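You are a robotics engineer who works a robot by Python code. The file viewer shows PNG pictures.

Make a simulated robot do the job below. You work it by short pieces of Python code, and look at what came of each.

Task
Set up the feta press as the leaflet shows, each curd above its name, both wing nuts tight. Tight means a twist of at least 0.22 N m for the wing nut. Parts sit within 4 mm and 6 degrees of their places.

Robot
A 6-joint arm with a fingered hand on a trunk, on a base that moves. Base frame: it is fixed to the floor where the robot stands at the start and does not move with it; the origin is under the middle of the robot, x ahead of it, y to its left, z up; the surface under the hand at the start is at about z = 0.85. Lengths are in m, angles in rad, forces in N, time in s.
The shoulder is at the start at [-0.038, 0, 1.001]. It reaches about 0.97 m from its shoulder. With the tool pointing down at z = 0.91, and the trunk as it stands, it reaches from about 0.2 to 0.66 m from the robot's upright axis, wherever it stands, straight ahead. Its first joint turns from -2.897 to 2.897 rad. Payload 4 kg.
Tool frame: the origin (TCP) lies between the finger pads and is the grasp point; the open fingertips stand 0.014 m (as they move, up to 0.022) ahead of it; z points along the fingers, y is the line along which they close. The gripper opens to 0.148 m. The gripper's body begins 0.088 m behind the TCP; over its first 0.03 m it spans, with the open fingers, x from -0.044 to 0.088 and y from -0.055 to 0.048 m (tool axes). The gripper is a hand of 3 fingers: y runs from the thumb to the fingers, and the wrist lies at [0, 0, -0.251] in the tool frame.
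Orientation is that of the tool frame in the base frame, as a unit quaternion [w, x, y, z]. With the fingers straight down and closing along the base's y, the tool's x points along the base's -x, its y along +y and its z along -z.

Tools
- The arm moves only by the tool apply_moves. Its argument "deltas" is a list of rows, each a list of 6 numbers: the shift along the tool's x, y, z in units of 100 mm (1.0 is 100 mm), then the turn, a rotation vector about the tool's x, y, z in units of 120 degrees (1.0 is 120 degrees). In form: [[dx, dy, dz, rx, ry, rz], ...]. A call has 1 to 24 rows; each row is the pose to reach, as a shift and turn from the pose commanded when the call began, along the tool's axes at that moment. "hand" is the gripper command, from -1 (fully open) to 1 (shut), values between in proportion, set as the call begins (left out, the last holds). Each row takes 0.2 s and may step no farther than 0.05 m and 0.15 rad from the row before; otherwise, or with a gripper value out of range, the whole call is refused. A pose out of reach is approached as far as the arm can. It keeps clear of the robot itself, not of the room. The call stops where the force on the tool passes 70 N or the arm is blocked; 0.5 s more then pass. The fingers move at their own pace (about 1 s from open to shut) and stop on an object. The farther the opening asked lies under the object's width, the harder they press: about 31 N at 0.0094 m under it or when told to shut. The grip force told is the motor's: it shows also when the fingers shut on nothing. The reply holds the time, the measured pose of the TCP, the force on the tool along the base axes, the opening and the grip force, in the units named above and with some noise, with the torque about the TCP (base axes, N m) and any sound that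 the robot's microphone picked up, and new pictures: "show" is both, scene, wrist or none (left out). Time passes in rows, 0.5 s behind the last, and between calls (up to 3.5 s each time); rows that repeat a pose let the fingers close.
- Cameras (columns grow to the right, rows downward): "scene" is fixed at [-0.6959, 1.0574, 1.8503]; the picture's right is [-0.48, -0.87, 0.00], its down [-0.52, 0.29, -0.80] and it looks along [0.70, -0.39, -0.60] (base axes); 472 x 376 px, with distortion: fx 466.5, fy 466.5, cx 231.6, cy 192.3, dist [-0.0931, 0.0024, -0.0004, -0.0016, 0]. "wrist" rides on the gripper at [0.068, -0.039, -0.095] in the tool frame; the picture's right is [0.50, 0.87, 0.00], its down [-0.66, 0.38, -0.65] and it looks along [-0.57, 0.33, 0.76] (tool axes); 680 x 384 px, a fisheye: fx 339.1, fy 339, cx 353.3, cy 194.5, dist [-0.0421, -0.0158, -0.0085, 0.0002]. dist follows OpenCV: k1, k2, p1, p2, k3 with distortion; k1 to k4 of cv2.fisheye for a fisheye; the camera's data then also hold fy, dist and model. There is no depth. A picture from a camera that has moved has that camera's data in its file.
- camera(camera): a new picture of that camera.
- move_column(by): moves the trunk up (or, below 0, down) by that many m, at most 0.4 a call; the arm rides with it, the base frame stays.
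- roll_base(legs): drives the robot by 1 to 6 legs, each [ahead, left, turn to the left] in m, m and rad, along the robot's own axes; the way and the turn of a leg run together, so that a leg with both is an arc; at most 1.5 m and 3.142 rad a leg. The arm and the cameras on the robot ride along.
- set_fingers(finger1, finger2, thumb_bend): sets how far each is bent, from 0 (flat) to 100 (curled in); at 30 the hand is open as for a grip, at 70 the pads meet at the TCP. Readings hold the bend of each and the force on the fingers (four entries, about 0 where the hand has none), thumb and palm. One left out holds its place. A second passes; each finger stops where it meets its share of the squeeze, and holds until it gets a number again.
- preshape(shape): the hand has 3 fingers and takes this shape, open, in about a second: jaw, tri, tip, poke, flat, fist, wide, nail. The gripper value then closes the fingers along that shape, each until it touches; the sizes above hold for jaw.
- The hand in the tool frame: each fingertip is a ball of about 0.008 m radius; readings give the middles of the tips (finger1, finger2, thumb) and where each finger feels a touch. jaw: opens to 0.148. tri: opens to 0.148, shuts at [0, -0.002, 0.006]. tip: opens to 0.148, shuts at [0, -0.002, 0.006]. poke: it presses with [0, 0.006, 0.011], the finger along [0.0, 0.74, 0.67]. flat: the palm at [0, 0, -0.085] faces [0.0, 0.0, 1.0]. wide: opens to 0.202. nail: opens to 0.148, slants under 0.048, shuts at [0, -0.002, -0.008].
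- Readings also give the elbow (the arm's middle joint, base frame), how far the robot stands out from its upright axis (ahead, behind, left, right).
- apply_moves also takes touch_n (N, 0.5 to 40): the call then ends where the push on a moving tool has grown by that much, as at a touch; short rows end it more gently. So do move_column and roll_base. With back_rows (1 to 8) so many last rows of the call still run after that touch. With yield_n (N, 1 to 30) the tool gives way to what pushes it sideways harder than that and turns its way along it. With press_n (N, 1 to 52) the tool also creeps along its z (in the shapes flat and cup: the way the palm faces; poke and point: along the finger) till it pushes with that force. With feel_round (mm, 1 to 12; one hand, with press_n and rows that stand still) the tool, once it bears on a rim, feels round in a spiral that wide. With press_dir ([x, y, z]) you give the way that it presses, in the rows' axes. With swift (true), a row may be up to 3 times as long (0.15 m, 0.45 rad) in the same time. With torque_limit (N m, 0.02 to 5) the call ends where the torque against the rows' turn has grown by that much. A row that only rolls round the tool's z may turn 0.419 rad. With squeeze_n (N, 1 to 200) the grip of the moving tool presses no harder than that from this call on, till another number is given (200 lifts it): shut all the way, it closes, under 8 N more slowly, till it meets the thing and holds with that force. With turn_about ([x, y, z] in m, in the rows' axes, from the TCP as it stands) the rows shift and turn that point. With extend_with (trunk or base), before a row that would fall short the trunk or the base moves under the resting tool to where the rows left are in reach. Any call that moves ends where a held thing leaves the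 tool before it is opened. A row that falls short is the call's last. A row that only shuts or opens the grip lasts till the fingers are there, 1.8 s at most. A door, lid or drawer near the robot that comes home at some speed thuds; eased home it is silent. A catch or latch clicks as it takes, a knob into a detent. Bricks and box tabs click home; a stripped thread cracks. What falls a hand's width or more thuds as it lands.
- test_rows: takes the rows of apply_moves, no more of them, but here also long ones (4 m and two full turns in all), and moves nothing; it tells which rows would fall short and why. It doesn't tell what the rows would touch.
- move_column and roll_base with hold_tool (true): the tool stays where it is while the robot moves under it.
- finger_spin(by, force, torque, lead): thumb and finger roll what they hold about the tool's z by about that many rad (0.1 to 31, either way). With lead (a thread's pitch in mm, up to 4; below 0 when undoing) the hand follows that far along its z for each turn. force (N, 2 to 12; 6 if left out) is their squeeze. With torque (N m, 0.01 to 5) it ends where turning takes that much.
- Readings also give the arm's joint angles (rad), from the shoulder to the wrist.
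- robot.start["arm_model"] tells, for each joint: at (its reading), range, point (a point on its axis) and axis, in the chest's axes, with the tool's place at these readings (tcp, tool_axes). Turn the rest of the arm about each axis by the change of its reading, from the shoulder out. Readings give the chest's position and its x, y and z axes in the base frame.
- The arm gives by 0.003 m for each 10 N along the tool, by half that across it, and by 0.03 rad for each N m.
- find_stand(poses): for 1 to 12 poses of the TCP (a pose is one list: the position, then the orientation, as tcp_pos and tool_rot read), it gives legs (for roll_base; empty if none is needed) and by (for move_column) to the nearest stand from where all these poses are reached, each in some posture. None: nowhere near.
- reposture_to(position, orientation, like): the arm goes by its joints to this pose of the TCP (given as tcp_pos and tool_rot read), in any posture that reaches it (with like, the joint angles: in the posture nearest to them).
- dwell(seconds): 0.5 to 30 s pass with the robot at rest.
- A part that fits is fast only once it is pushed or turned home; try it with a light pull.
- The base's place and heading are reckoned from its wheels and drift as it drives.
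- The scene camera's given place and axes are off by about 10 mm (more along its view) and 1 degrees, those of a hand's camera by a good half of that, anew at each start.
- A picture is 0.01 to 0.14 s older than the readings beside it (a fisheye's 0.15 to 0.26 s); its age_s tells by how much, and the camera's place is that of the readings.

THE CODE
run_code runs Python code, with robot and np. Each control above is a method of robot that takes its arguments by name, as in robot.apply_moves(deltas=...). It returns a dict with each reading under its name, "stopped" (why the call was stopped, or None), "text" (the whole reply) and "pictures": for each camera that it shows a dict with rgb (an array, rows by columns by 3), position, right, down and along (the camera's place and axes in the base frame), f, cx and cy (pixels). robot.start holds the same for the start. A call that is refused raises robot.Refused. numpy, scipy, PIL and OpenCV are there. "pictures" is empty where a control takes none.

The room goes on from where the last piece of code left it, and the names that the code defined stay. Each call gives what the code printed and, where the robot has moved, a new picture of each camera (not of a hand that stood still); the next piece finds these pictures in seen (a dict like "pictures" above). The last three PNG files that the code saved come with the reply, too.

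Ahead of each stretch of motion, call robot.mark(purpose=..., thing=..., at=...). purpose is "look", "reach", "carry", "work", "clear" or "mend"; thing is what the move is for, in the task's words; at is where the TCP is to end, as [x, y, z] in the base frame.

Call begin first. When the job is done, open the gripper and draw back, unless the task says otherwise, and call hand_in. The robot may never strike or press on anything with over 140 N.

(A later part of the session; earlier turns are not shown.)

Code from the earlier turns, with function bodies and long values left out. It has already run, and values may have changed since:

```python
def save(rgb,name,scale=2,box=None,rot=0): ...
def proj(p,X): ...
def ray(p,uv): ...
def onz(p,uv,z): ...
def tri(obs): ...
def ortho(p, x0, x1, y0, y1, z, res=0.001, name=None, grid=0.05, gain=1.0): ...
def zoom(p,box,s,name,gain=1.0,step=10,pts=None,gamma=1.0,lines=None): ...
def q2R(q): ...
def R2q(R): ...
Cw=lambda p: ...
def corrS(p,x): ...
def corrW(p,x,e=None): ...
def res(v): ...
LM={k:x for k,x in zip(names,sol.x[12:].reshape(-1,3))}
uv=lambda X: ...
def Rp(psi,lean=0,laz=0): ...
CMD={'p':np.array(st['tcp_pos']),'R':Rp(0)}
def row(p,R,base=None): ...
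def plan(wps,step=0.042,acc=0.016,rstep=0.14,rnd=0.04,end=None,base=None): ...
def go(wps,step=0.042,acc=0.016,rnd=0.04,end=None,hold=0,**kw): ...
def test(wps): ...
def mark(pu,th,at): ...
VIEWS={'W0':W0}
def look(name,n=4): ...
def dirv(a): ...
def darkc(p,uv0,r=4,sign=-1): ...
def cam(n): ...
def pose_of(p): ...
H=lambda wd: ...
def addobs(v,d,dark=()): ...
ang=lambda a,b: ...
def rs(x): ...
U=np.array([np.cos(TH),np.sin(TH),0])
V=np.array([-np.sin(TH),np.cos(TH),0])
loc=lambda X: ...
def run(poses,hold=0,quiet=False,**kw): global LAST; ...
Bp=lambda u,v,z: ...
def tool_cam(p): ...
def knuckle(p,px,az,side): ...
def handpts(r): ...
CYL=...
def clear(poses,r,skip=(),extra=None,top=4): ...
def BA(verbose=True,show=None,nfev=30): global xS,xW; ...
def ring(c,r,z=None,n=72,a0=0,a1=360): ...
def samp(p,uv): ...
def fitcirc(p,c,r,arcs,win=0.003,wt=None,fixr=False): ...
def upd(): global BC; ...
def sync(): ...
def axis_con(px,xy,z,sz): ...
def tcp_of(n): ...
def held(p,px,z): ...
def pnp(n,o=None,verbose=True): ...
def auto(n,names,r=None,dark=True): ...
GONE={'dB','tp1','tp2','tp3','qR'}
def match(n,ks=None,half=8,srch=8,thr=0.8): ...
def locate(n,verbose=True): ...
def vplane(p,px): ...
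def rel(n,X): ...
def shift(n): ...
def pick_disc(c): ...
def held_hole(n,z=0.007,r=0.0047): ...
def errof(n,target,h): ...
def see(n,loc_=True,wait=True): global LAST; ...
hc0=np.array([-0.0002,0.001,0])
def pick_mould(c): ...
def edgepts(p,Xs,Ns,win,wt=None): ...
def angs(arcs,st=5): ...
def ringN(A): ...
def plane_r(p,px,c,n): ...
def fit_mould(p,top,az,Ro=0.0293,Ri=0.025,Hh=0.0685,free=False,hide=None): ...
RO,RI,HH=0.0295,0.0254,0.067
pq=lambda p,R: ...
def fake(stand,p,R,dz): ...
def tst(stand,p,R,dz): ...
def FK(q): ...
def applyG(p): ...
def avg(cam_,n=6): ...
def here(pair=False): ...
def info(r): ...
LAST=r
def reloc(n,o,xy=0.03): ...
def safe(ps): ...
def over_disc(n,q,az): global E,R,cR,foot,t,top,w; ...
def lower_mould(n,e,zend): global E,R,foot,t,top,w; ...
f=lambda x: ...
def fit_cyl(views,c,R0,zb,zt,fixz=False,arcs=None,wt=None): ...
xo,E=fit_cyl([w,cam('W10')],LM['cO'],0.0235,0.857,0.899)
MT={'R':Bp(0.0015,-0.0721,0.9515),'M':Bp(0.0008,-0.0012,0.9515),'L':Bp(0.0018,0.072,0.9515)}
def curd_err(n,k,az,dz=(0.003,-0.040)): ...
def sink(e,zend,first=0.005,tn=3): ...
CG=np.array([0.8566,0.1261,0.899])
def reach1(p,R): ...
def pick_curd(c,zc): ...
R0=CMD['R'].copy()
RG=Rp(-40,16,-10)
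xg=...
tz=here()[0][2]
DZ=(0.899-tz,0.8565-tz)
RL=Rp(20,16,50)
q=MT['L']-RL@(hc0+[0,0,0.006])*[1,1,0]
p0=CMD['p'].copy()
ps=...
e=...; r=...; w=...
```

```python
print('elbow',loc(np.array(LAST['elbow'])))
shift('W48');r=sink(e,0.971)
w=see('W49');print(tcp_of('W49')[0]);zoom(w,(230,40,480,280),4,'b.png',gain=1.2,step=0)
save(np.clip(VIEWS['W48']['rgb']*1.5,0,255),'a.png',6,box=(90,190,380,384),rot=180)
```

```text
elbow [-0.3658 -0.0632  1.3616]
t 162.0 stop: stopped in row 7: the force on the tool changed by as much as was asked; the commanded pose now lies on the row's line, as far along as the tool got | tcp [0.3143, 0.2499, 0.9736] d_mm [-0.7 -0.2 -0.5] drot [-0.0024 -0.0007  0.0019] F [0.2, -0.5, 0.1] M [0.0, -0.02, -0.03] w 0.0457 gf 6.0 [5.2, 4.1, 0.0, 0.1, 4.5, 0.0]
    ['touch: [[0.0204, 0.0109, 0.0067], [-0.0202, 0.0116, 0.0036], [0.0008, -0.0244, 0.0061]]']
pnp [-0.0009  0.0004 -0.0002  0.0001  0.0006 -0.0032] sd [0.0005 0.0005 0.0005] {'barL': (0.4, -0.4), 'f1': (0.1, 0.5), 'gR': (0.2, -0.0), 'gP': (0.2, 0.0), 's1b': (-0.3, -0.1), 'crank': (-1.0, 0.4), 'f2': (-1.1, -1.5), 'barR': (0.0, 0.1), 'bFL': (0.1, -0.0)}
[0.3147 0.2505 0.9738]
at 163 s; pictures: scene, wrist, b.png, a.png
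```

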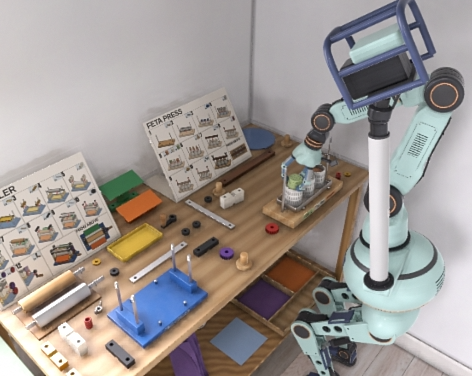

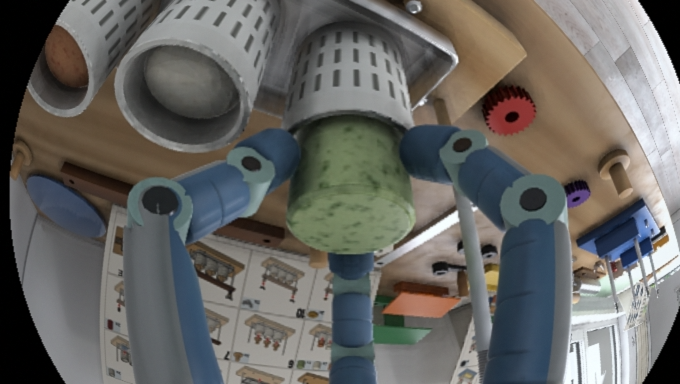

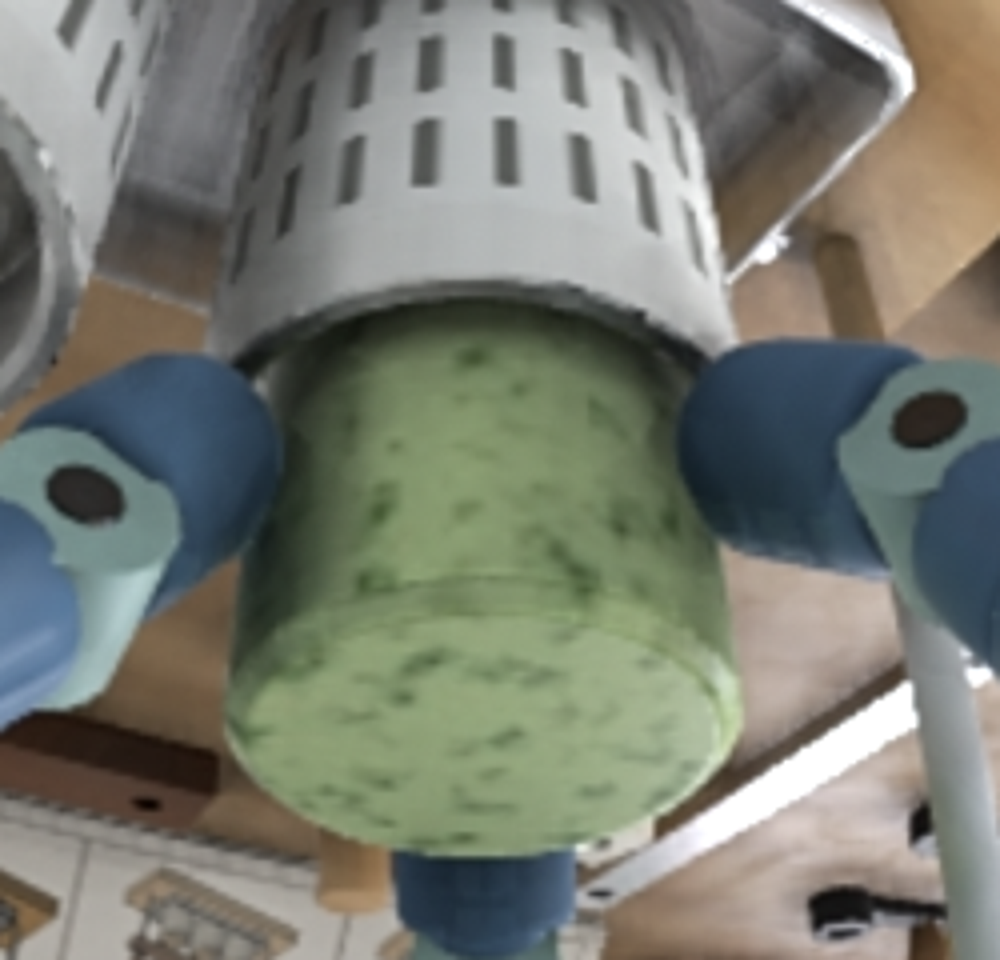

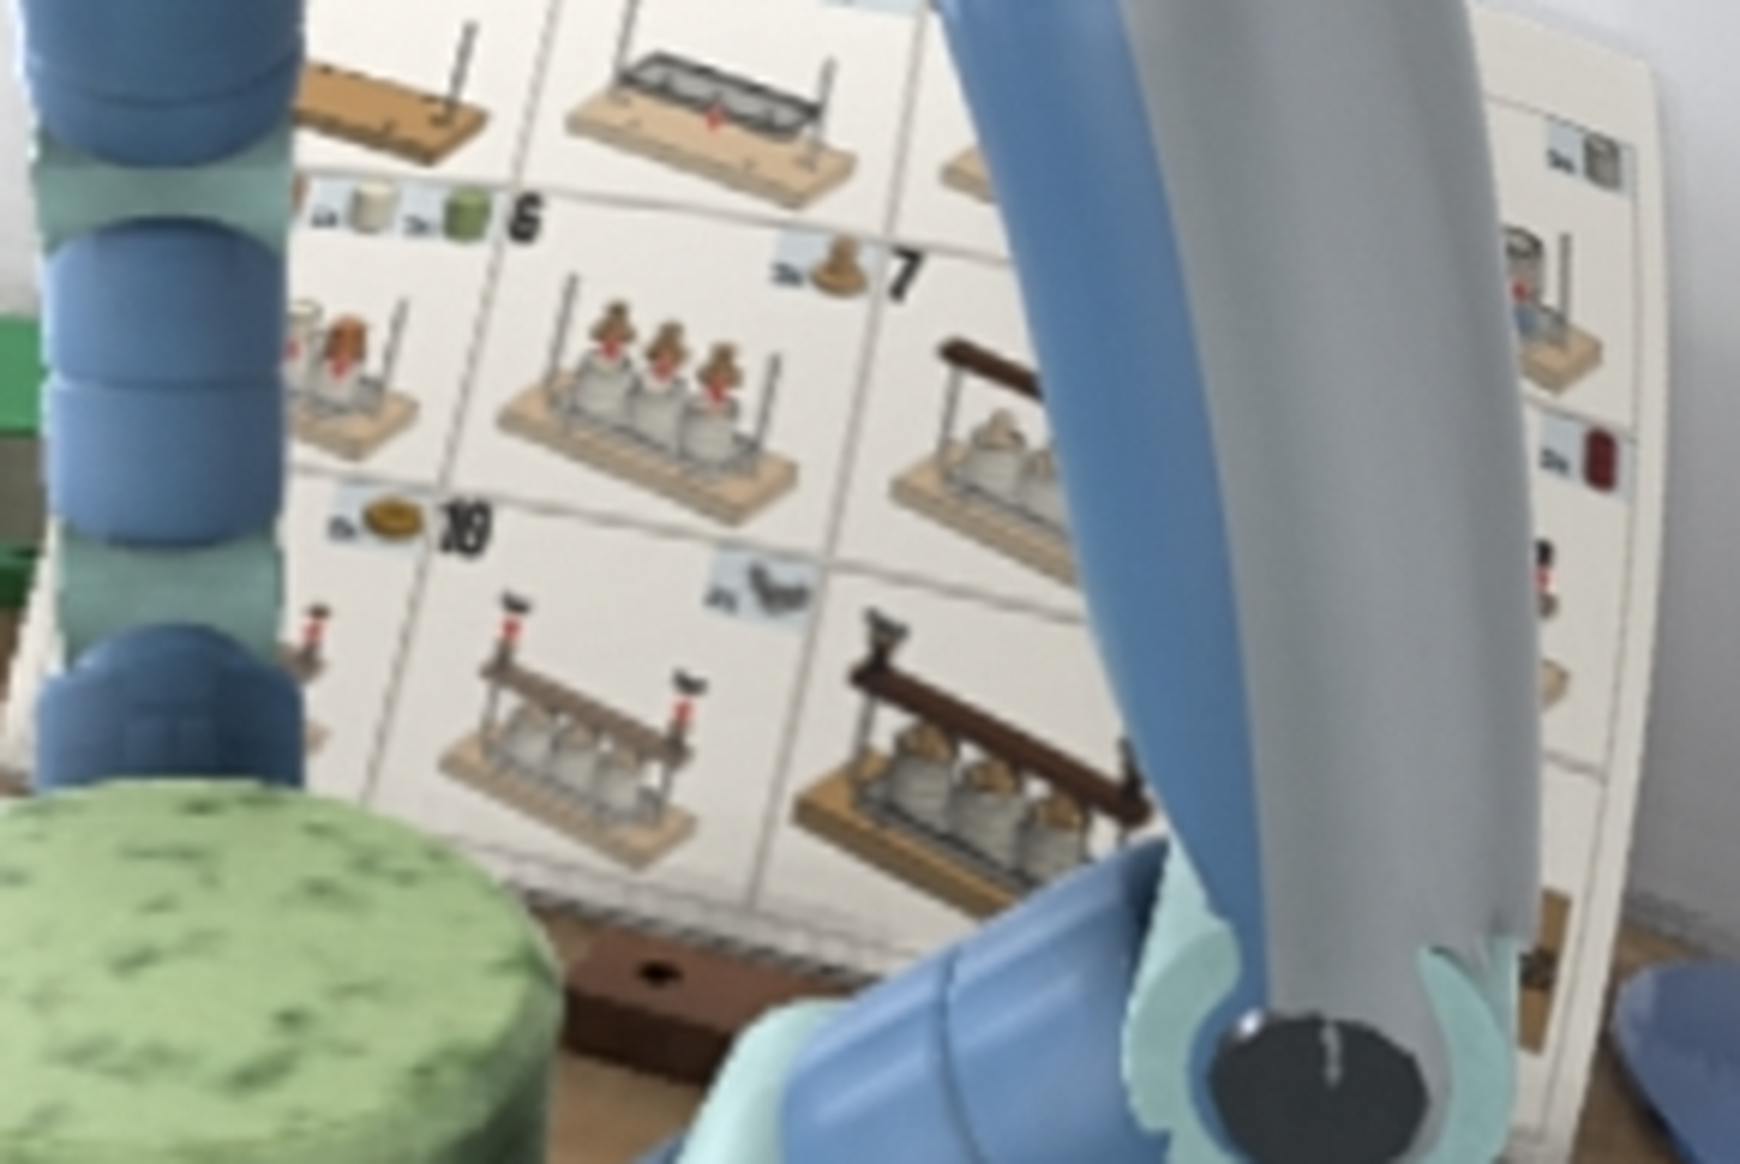

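```python
shift('W49')
p0=CMD['p'].copy();R0=CMD['R'].copy()
mark('clear','dill curd',p0+[0,0,0.02])
r=run([(p0+[0,0,z],R0) for z in (0.0015,0.003,0.005,0.010,0.018)],hand=H(0.06))
w=look('W50');zoom(w,(230,40,480,280),4,'b.png',gain=1.3,step=0)
d=LM['f2'];CYL['f2']=(*loc(d)[:2],0.01,0.893)
ps=plan([(Bp(-0.08,0.085,0.995),Rp(20,3,50)),(Bp(-0.085,0.2,0.985),Rp(20)),([d[0],d[1],0.93],None)],rnd=0.05)
if clear(ps,0.035,skip=['tray','board'])>0.005 and safe(ps) and r['finger_force']<1:
    mark('reach','follower',[d[0],d[1],0.89])
    r=run(ps,hand=H(0.04));print(r['joint angles'],r['fingertips'])
    w=see('W51');t,R=tcp_of('W51');print(t,t-CMD['p'])
    zoom(w,(0,0,680,384),2.3,'a.png',gain=1.1,step=20,lines=[proj(w,ring(d,0.01)),proj(w,ring(d,0.024,0.858))])
```

```text
t 164.0 stop: None | tcp [0.3164, 0.2497, 0.9899] d_mm [ 1.7 -0.8 -1.9] drot [ 0.     -0.0026  0.0023] F [-0.5, 1.3, 0.4] M [0.0, -0.03, -0.03] w 0.0608 gf 0.0 [0.0, 0.0, 0.0, 0.0, 0.0, 0.0]
12 rows [('rodL', (0.016, 2)), ('mM', (0.022, 0)), ('mL', (0.022, 0)), ('f2', (0.03, 11))]
t 166.9 stop: None | tcp [0.1635, 0.5407, 0.9281] d_mm [ 1.7  0.8 -1.9] drot [-0.0046  0.0032 -0.0032] F [0.0, 0.1, 0.9] M [0.03, 0.01, 0.02] w 0.0396 gf 0.1 [0.1, 0.1, 0.0, 0.1, 0.1, 0.1]
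[-0.99, 0.257, 0.0, 1.777, -0.192, 1.011, -0.335] [[0.0236, 0.0135, 0.0053], [-0.0241, 0.0138, 0.0062], [0.0, -0.0277, 0.0058]]
pnp [ 0.0004 -0.0006  0.0017  0.003  -0.0005 -0.0024] sd [0.0003 0.0005 0.0004] {'wbR': (-0.1, -1.1), 'bBL': (0.9, 0.4), 'gR': (-0.1, -0.2), 'gP': (-0.2, 0.3), 'bk1': (-0.4, -0.4), 'bk2': (0.9, -0.1), 's2a': (-0.2, 0.0), 'n2': (0.2, 0.7), 'wbL': (0.1, 0.3)}
[0.1637 0.541  0.9298] [ 0.0019  0.0011 -0.0002]
at 167 s; pictures: scene, wrist, b.png, a.png
```

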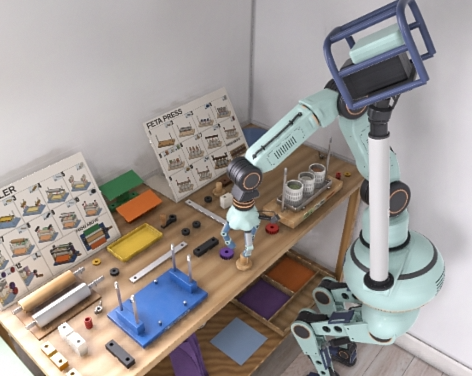

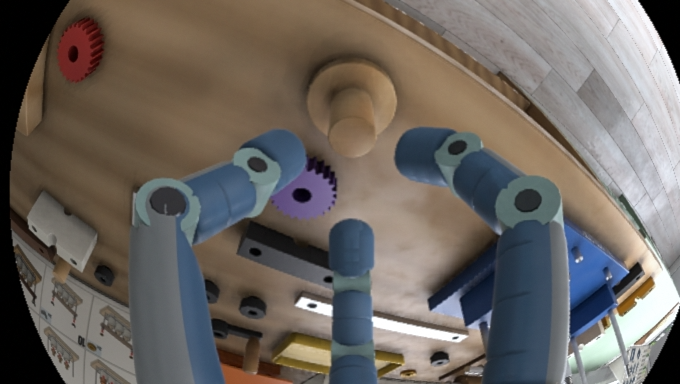

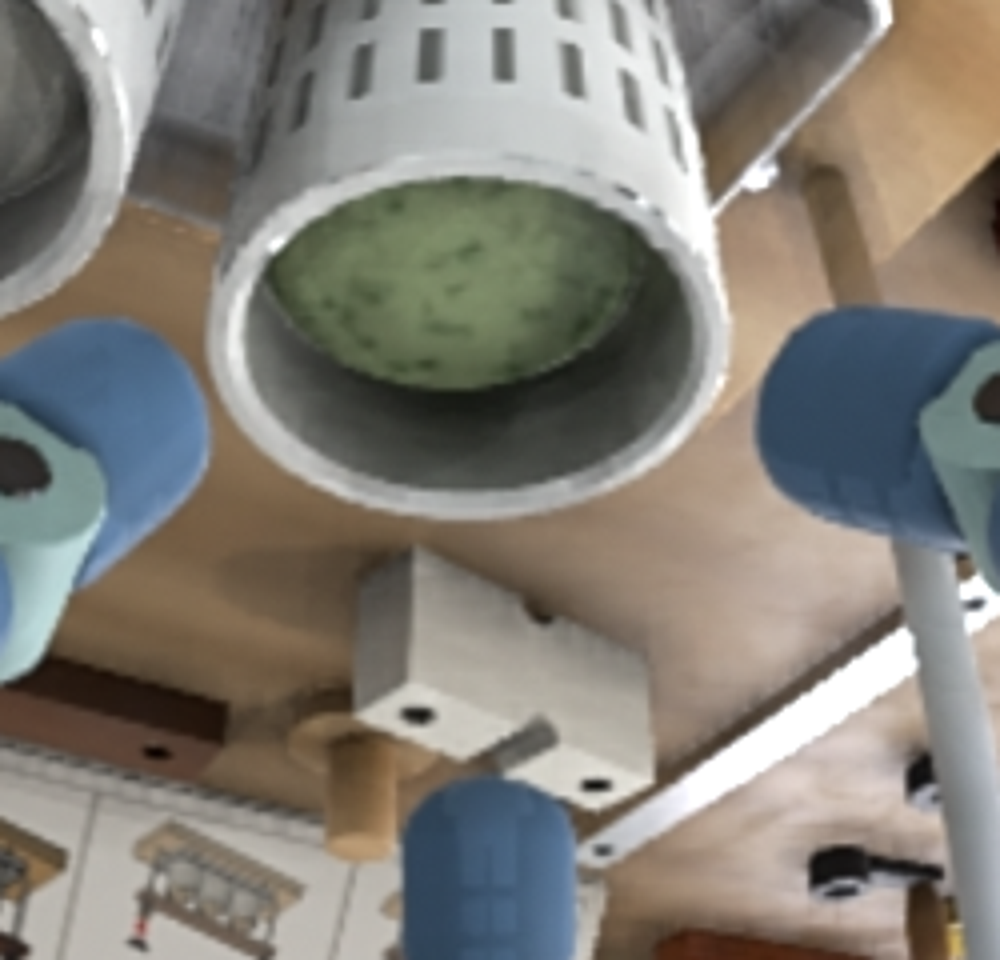

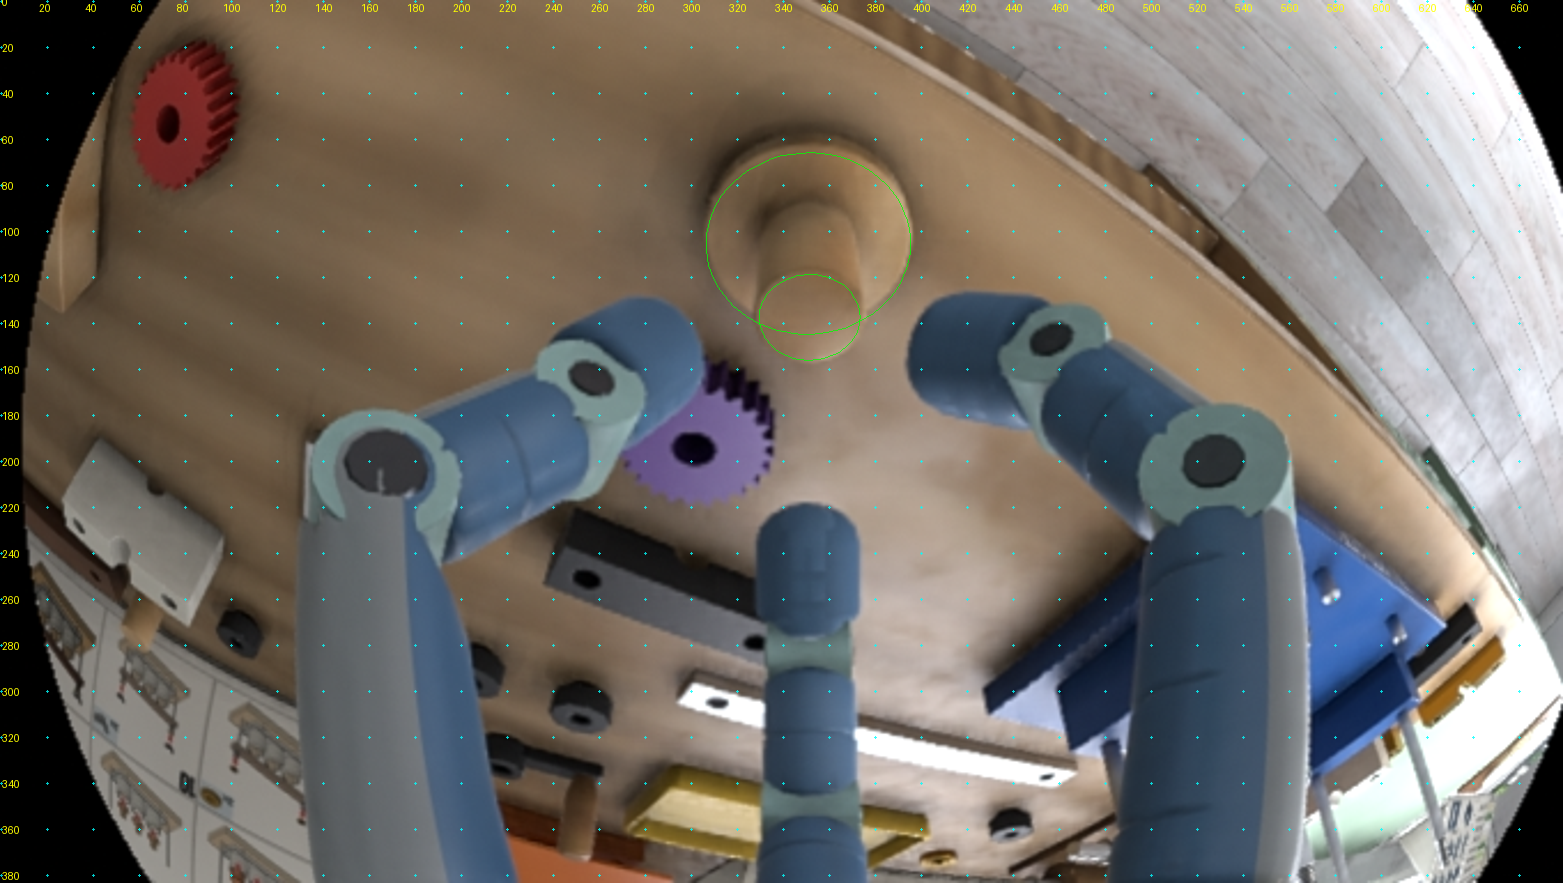

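```python
def fit_fol(w,c,az):
    a=fitcirc(w,[c[0],c[1],0.858],0.0243,[(az+70,az+135),(az+225,az+290)],win=0.003)
    b=fitcirc(w,[c[0],c[1],0.8905],0.01,[(az+90,az+270)],win=0.003)
    f=fitcirc(w,[c[0],c[1],0.850],0.0243,[(az-60,az+60)],win=0.002,fixr=True,wt=[-1,-1,-1])
    print(a,b,f);return (a[0]+b[0])/2
c=fit_fol(w,d,230)
shift('W51')
def pick_fol(c):
    g=np.r_[c[:2],0.888]-CMD['R']@hc0
    go([(g,None)],step=0.018,acc=0.009,end=0.007)
    r=run([(CMD['p'],CMD['R'])],hold=4,hand=1,squeeze_n=8);print(r['fingertips']);return r
r=pick_fol(c)
look('W52');tz=here()[0][2];print(tz)
del CYL['f2'];GONE.add('f2')
fol_pts=[[0.017*np.cos(a),0.017*np.sin(a),0.031,0.008] for a in np.arange(0,6.28,0.5)]
q=MT['L']-CMD['R']@hc0;p0=CMD['p'].copy()
ps=plan([(p0+[-0.002,-0.01,0.06],None),(Bp(-0.085,0.2,0.995),None),(Bp(-0.08,0.075,1.004),None),([q[0],q[1],1.001],None)],rnd=0.04,end=0.01)
if clear(ps,0.016,extra=fol_pts,skip=['tray','board'])>0.003 and r['finger_force']>4 and safe(ps):
    mark('carry','follower',[q[0],q[1],0.973])
    r=run(ps);print(r['fingertips'])
    w=see('W53');t,R=tcp_of('W53');print(t,t-CMD['p'])
    zoom(w,(230,40,480,280),5,'a.png',gain=1.2,step=10,lines=[proj(w,ring(MT['L'],RI)),proj(w,ring(t+R@hc0+[0,0,0.858-tz],0.0243)),proj(w,ring(t+R@hc0+[0,0,0.85-tz],0.0243)),proj(w,ring(t+R@hc0+[0,0,0.8905-tz],0.01))])
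```

```text
(array([0.1601, 0.5385, 0.858 ]), np.float64(0.023929228213442993), np.float64(0.0001430948856268998)) (array([0.1614, 0.5401, 0.8905]), np.float64(0.01053075926173022), np.float64(0.00013987065675776823)) (array([0.1623, 0.5405, 0.85  ]), 0.0243, np.float64(0.0002086482381920534))
t 168.5 stop: None | tcp [0.161, 0.5371, 0.8865] d_mm [ 0.1 -1.2 -1.5] drot [-0.0007  0.0039 -0.0032] F [-0.1, 0.6, 0.0] M [-0.02, 0.02, 0.02] w 0.0396 gf 0.1 [0.0, 0.1, 0.1, 0.0, 0.0, 0.1]
t 170.7 stop: None | tcp [0.1609, 0.5372, 0.8866] d_mm [-0.  -1.1 -1.4] drot [ 0.0009  0.0063 -0.0032] F [0.7, 1.0, 0.3] M [-0.03, 0.0, 0.0] w 0.0177 gf 7.7 [7.5, 7.5, 0.1, 0.1, 7.3, 0.0]
    ['mean force: [-0.04, -0.15, 0.04]', 'touch: [[0.0087, 0.0066, 0.0056], [-0.0098, 0.0051, 0.0057], [0.0001, -0.01, 0.0069]]']
[[0.0143, 0.0075, 0.0064], [-0.015, 0.0083, 0.0063], [0.0, -0.0167, 0.0058]]
0.8880136650658418
14 rows [('mL', (0.01, 13)), ('mM', (0.023, 13)), ('rodL', (0.024, 10)), ('gR', (0.086, 5))]
t 173.9 stop: None | tcp [0.3162, 0.2518, 1.0002] d_mm [-1.9 -0.6 -0.8] drot [ 0.0009  0.0063 -0.0032] F [0.2, 0.8, -0.1] M [-0.01, -0.03, 0.02] w 0.018 gf 8.5 [7.1, 7.6, 0.1, 0.0, 7.3, 0.0]
    ['touch: [[0.0086, 0.0058, 0.006], [-0.0098, 0.0059, 0.0064], [-0.0008, -0.0097, 0.0057]]']
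[[0.0143, 0.0075, 0.0064], [-0.015, 0.0083, 0.0063], [-0.0007, -0.0153, 0.0051]]
pnp [ 0.0001  0.0015  0.0001  0.0005 -0.0001 -0.0043] sd [0.0004 0.0004 0.0005] {'barL': (0.3, -0.1), 'f1': (0.4, 1.6), 'gR': (-0.1, -0.1), 'gP': (-0.1, 0.1), 's1b': (-0.0, 0.2), 'wbL': (0.5, 0.3), 'crank': (-0.3, -0.4), 'barR': (-0.3, -0.3), 'bFL': (-0.2, -0.2), 'pFL': (-0.0, 0.4)}
[0.3162 0.2534 1.0013] [-0.0018  0.001   0.0003]
at 174 s; pictures: scene, wrist, a.png
```

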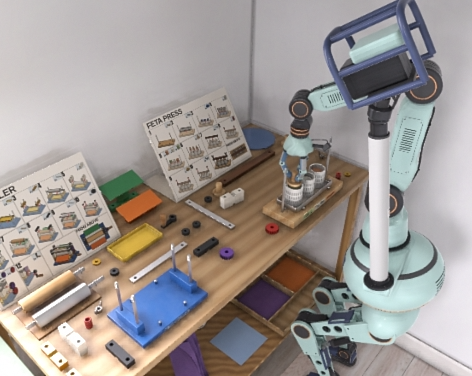

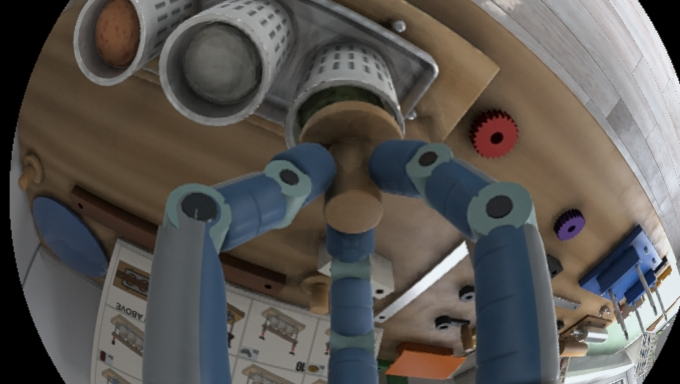

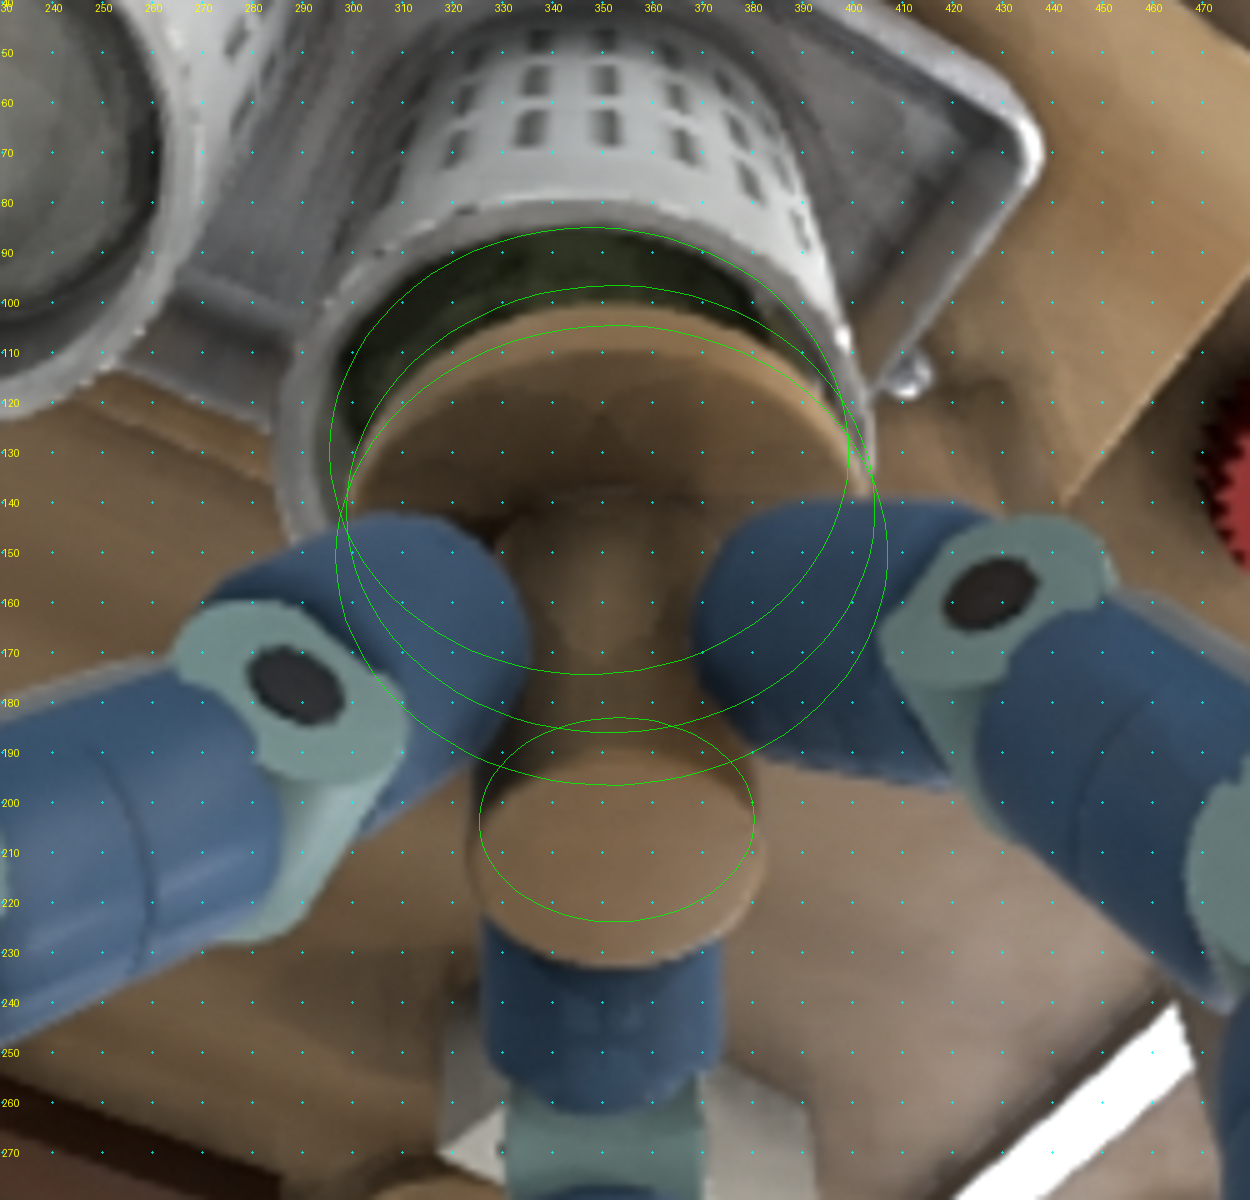

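```python
import inspect
zoom(cam('W53'),(0,0,680,384),1.6,'a.png',step=0)
```

```text
at 174 s; pictures: a.png
```

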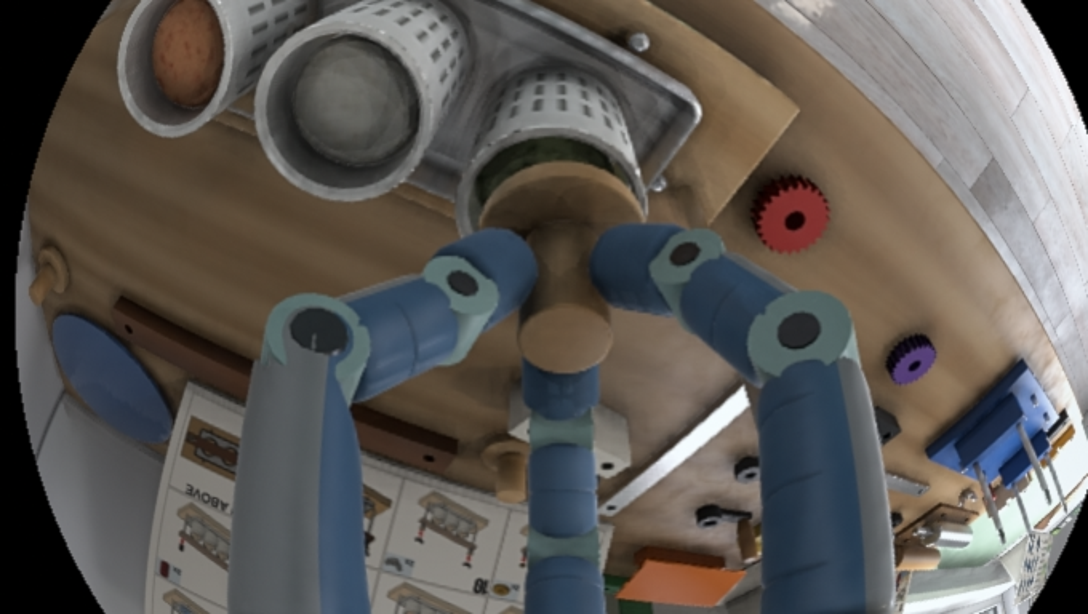

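```python
n='W53';w=cam(n);t,R=tcp_of(n);az=230
rim=fitcirc(w,MT['L'],RI,[(az-60,az+60)],win=0.002,fixr=True)
rimo=fitcirc(w,MT['L'],RO,[(az-90,az+90)],win=0.002,fixr=True)
print('rim',rim,loc(rim[0]),rimo,loc(rimo[0]),loc(MT['L']))
L=[]
for dz in (-0.037,-0.035,-0.033):
    ft=fitcirc(w,np.r_[t[:2],t[2]+dz],0.0243,[(az-65,az+65)],win=0.003,fixr=True);print('bottom',dz,ft,ft[0]-t)
ft=fitcirc(w,np.r_[t[:2],t[2]-0.037],0.0243,[(az-65,az+65)],win=0.003,fixr=True)
ft2=fitcirc(w,np.r_[t[:2],t[2]-0.037],0.0243,[(az-70,az+70)],win=0.003);print('free',ft2)
tp=fitcirc(w,np.r_[t[:2],t[2]+0.005],0.0105,[(az+90,az+270)],win=0.003);print('top',tp,tp[0]-t)
zoom(w,(260,40,440,260),6,'a.png',gain=1.4,step=0,lines=[proj(w,ring(rim[0],RI)),proj(w,ring(rimo[0],RO)),proj(w,ring(ft[0],0.0243)),proj(w,ring(ft[0]+[0,0,0.008],0.0243)),proj(w,ring(tp[0],tp[1]))])
zoom(w,(260,40,440,260),6,'b.png',gain=1.6,step=0)
print(LAST['fingertips'])
```

```text
rim (array([0.3186, 0.2523, 0.9515]), 0.0254, np.float64(0.0002021175263837941)) [0.0021 0.0707 0.9515] (array([0.3197, 0.2531, 0.9515]), 0.0295, np.float64(0.00027774258556583636)) [0.0034 0.0711 0.9515] [0.0018 0.072  0.9515]
bottom -0.037 (array([0.3171, 0.2551, 0.9643]), 0.0243, np.float64(7.129452306430667e-05)) [ 0.0009  0.0018 -0.037 ]
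bottom -0.035 (array([0.3165, 0.2545, 0.9663]), 0.0243, np.float64(9.518505314829243e-05)) [ 0.0003  0.0012 -0.035 ]
bottom -0.033 (array([0.3159, 0.2539, 0.9683]), 0.0243, np.float64(0.00012940382983972487)) [-0.0003  0.0006 -0.033 ]
free (array([0.3171, 0.2553, 0.9643]), np.float64(0.024400151248248413), np.float64(8.157451101702823e-05))
top (array([0.3171, 0.2555, 1.0063]), np.float64(0.010808288217060912), np.float64(0.00011116085569863078)) [0.0009 0.0022 0.005 ]
[[0.0143, 0.0075, 0.0064], [-0.015, 0.0083, 0.0063], [-0.0007, -0.0153, 0.0051]]
at 174 s; pictures: a.png, b.png
```

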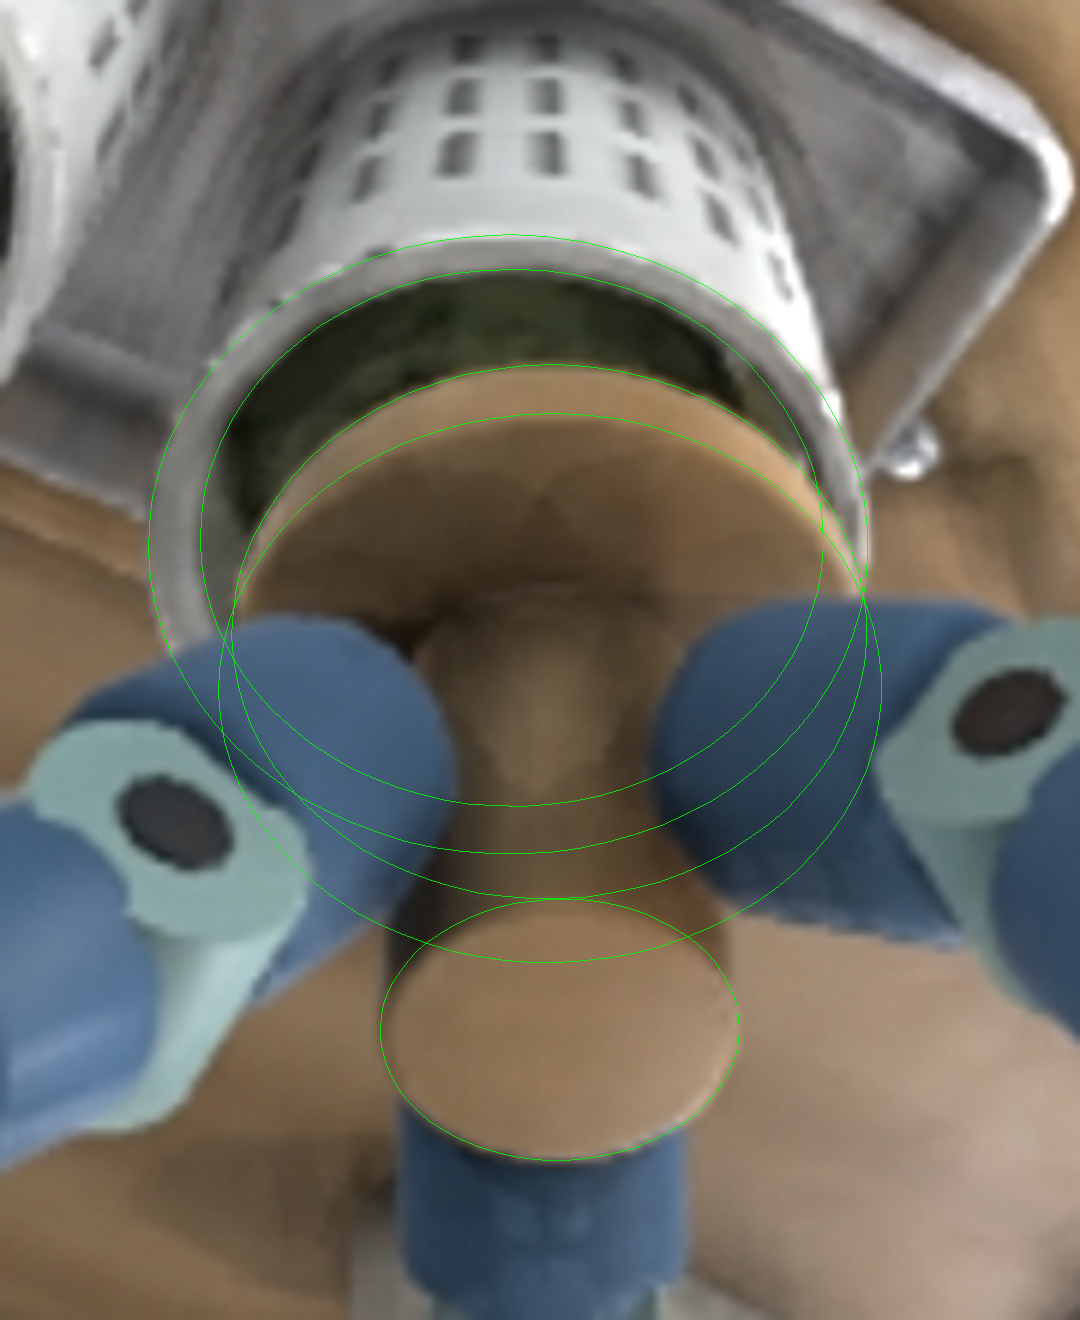

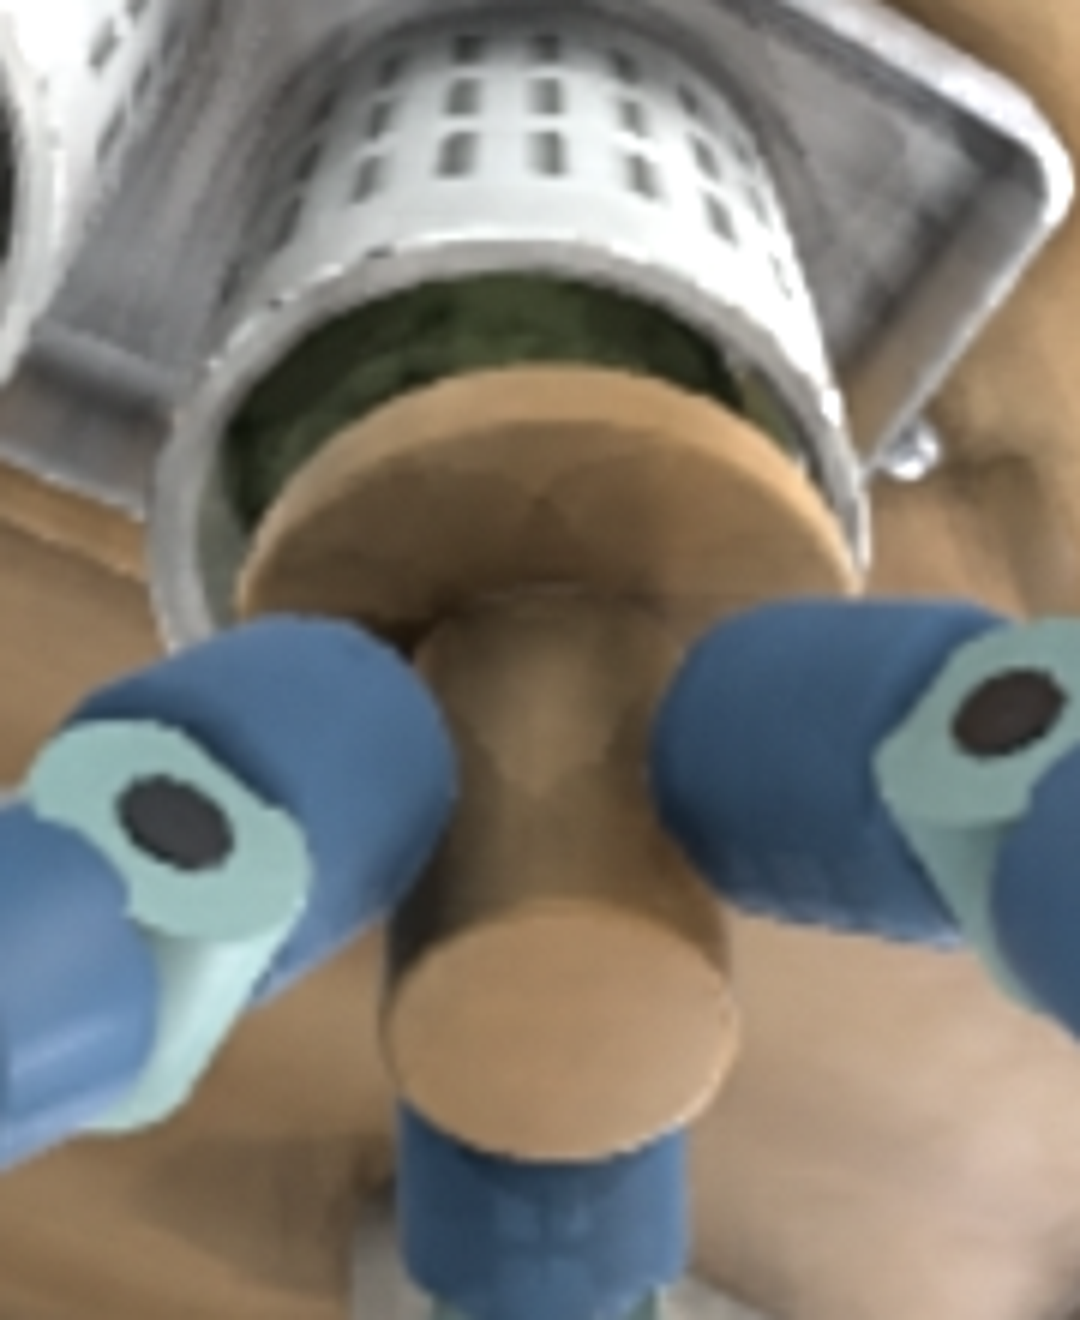

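```python
shift('W53')
mark('carry','follower',[0.3186,0.2512,0.972])
r=sink([0.0023,-0.0022],0.966,first=0.005,tn=3)
print(CMD['p'])
```

```text
t 176.5 stop: stopped in row 8: the force on the tool changed by as much as was asked; the commanded pose now lies on the row's line, as far along as the tool got | tcp [0.3189, 0.2486, 0.9754] d_mm [ 0.4 -2.6 -0.6] drot [ 0.0009  0.0063 -0.0032] F [0.4, 0.7, 1.2] M [0.0, 0.01, 0.01] w 0.0187 gf 7.6 [7.1, 7.4, 0.1, 0.1, 7.4, 0.0]
    ['touch: [[0.0105, 0.0064, 0.0049], [-0.0104, 0.0057, 0.0048], [-0.0007, -0.0098, 0.0049]]']
[0.3185 0.2512 0.976 ]
at 176 s; pictures: scene, wrist
```

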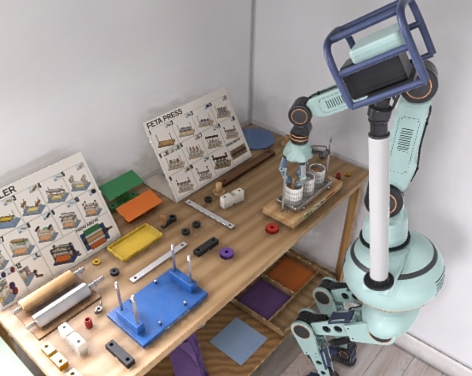

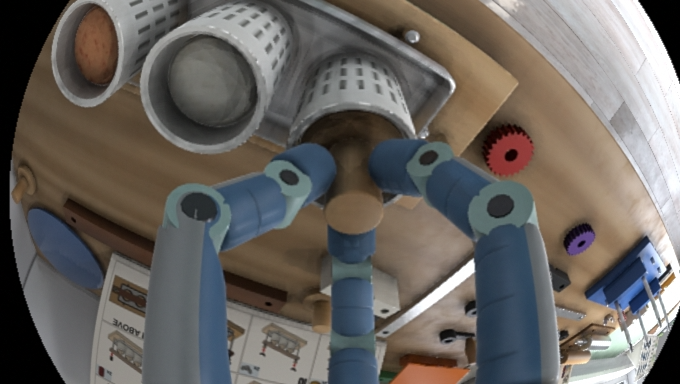

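```python
w=see('W54');t,R=tcp_of('W54');print(t,LAST['text'][:400])
zoom(w,(270,60,440,260),6,'a.png',gain=1.6,step=0)
```

```text
pnp [-0.0009  0.0011 -0.      0.0002  0.0009 -0.0032] sd [0.0003 0.0003 0.0005] {'barL': (0.0, -0.1), 'f1': (0.6, 0.9), 'gR': (-0.1, -0.1), 'gP': (-0.0, 0.3), 'bk2': (0.1, -0.2), 's1b': (0.1, -0.0), 'wbL': (0.2, 0.5), 'crank': (-1.0, -0.2), 'barR': (-0.0, -0.2), 'bFL': (-0.2, -0.1), 'pFL': (0.2, 0.1)}
[0.3191 0.2508 0.976 ] t: 177.0
tcp_pos: [0.3214, 0.2522, 0.9755]
tool_rot: [-0.003, -0.169, 0.986, 0.001]
wrist_force: [0.0, 0.1, 1.8]
mean force: [0.02, -0.26, 1.84]
moment: [-0.03, 0.06, -0.02]
width: 0.0187
finger_force: 8.2
shape: jaw
bend: [66.0, 65.0, 65.0]
finger forces: [7.1, 7.2, 0.1, 0.0, 7.4, 0.1]
fingertips: [[0.0146, 0.0075, 0.0048], [-0.0152, 0.0073, 0.0054], [0.0, -0.0157, 0.0051]]
touch: [[0.0101, 0.004
at 177 s; pictures: scene, wrist, a.png
```

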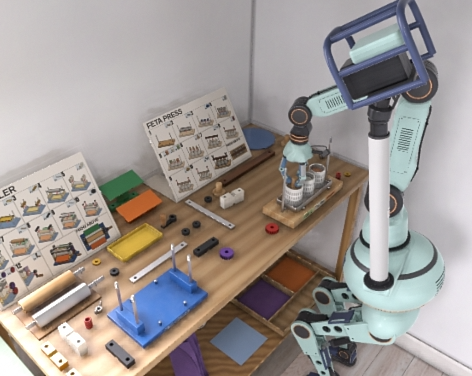

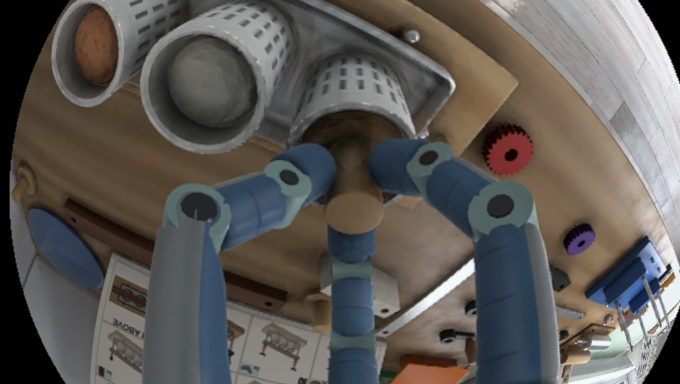

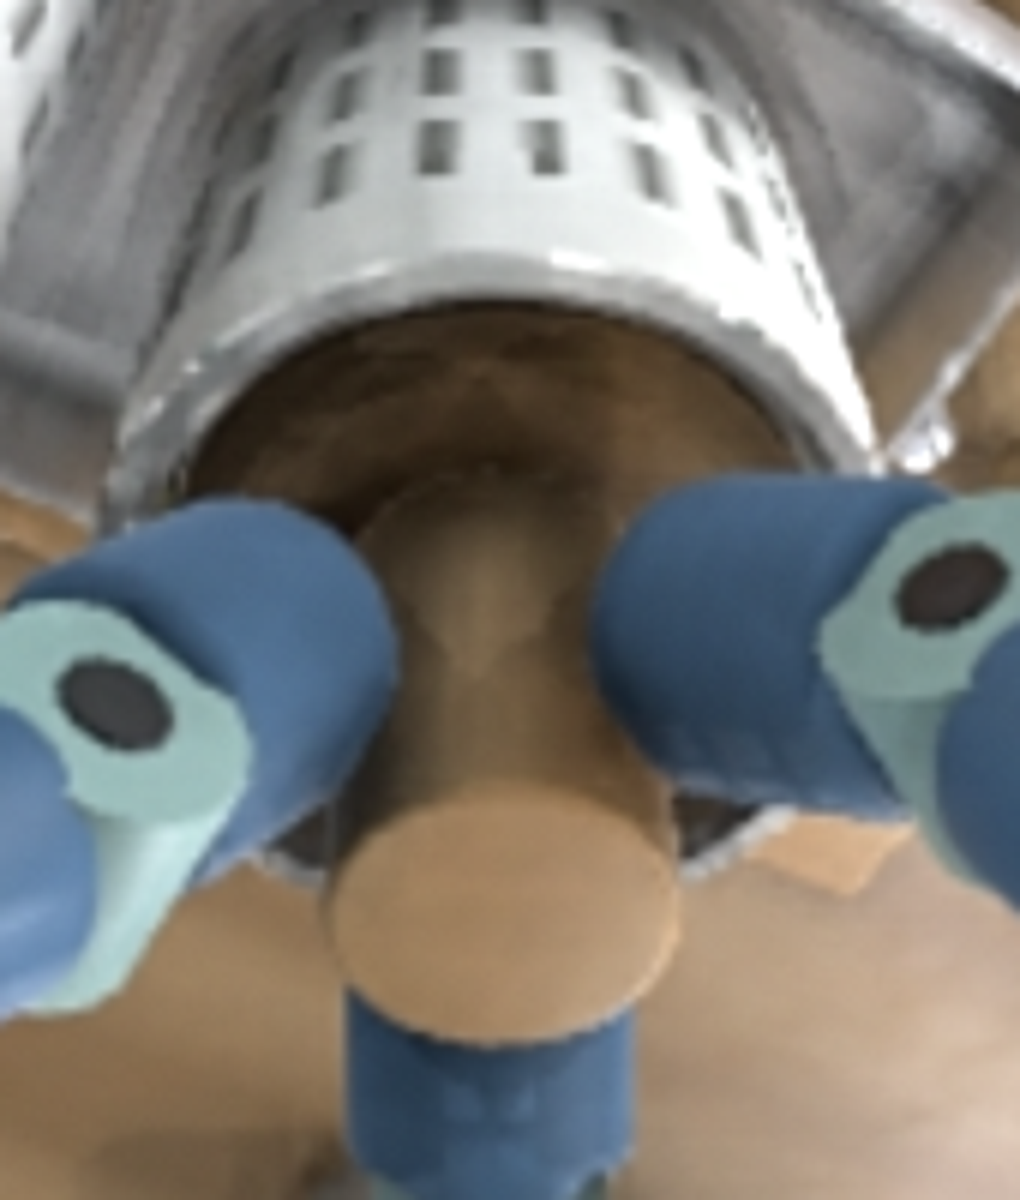

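```python
shift('W54')
CYL['mL']=(0.002,0.072,0.03,0.952);CYL['sL']=(0.002,0.072,0.011,0.983)
p0=CMD['p'].copy()
print(loc(LM['f1']))
tgt=np.r_[Bp(0.257,0.172,0)[:2],0.93]
ps=plan([(p0+[0,0,0.036],None),(Bp(0.09,0.075,1.015),None),(Bp(0.24,0.16,0.975),None),(tgt,None)],rnd=0.025)
c=clear(ps,0.028,skip=('f1',))
if c>0.003 and safe(ps):
    mark('clear','follower',p0+[0,0,0.036])
    run([(CMD['p'],CMD['R'])],hold=0,hand=H(0.04))
    mark('reach','follower',np.r_[tgt[:2],0.888])
    run(ps)
    w=see('W55');print(tcp_of('W55')[0])
    c1=fit_fol(w,Bp(0.257,0.172,0),230);print(loc(c1))
    zoom(w,(250,40,460,240),5,'a.png',gain=1.4,step=0,lines=[proj(w,ring(c1,0.0243,0.858)),proj(w,ring(c1,0.0105,0.893))])
```

```text
[0.2573 0.1723 0.8902]
11 rows [('sL', (0.007, 1)), ('mL', (0.014, 0)), ('mM', (0.017, 0)), ('rodL', (0.025, 2))]
t 178.1 stop: None | tcp [0.319, 0.2487, 0.975] d_mm [-0.1 -2.1 -1. ] drot [ 0.0009  0.0063 -0.0032] F [0.6, -0.2, -0.4] M [0.03, 0.0, -0.01] w 0.0412 gf 0.0 [0.0, 0.0, 0.1, 0.0, 0.1, 0.1]
    ['mean force: [0.02, -0.1, 0.85]']
t 180.7 stop: None | tcp [0.5236, 0.4332, 0.9277] d_mm [ 0.5 -1.9 -2.3] drot [-0.0011  0.0059 -0.0032] F [-0.2, -0.1, -0.3] M [0.04, 0.02, -0.03] w 0.0412 gf 0.1 [0.0, 0.0, 0.0, 0.0, 0.1, 0.0]
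pnp [-0.0015  0.0006 -0.     -0.0003  0.0006 -0.0065] sd [0.0004 0.0002 0.0004] {'barL': (-0.1, -0.1), 's1a': (0.2, 0.1), 's1b': (0.6, 0.0), 's2a': (0.1, 0.4), 'n1': (-0.5, -0.0), 'n2': (-0.2, -0.4)}
[0.5225 0.4332 0.9286]
(array([0.5224, 0.4343, 0.858 ]), np.float64(0.024070368865971938), np.float64(0.0001442062779283288)) (array([0.5231, 0.4356, 0.8905]), np.float64(0.010886940437916715), np.float64(8.05949755222704e-05)) (array([0.5244, 0.437 , 0.85  ]), 0.0243, np.float64(0.0001084342963037447))
[0.2566 0.172  0.8742]
at 181 s; pictures: scene, wrist, a.png
```

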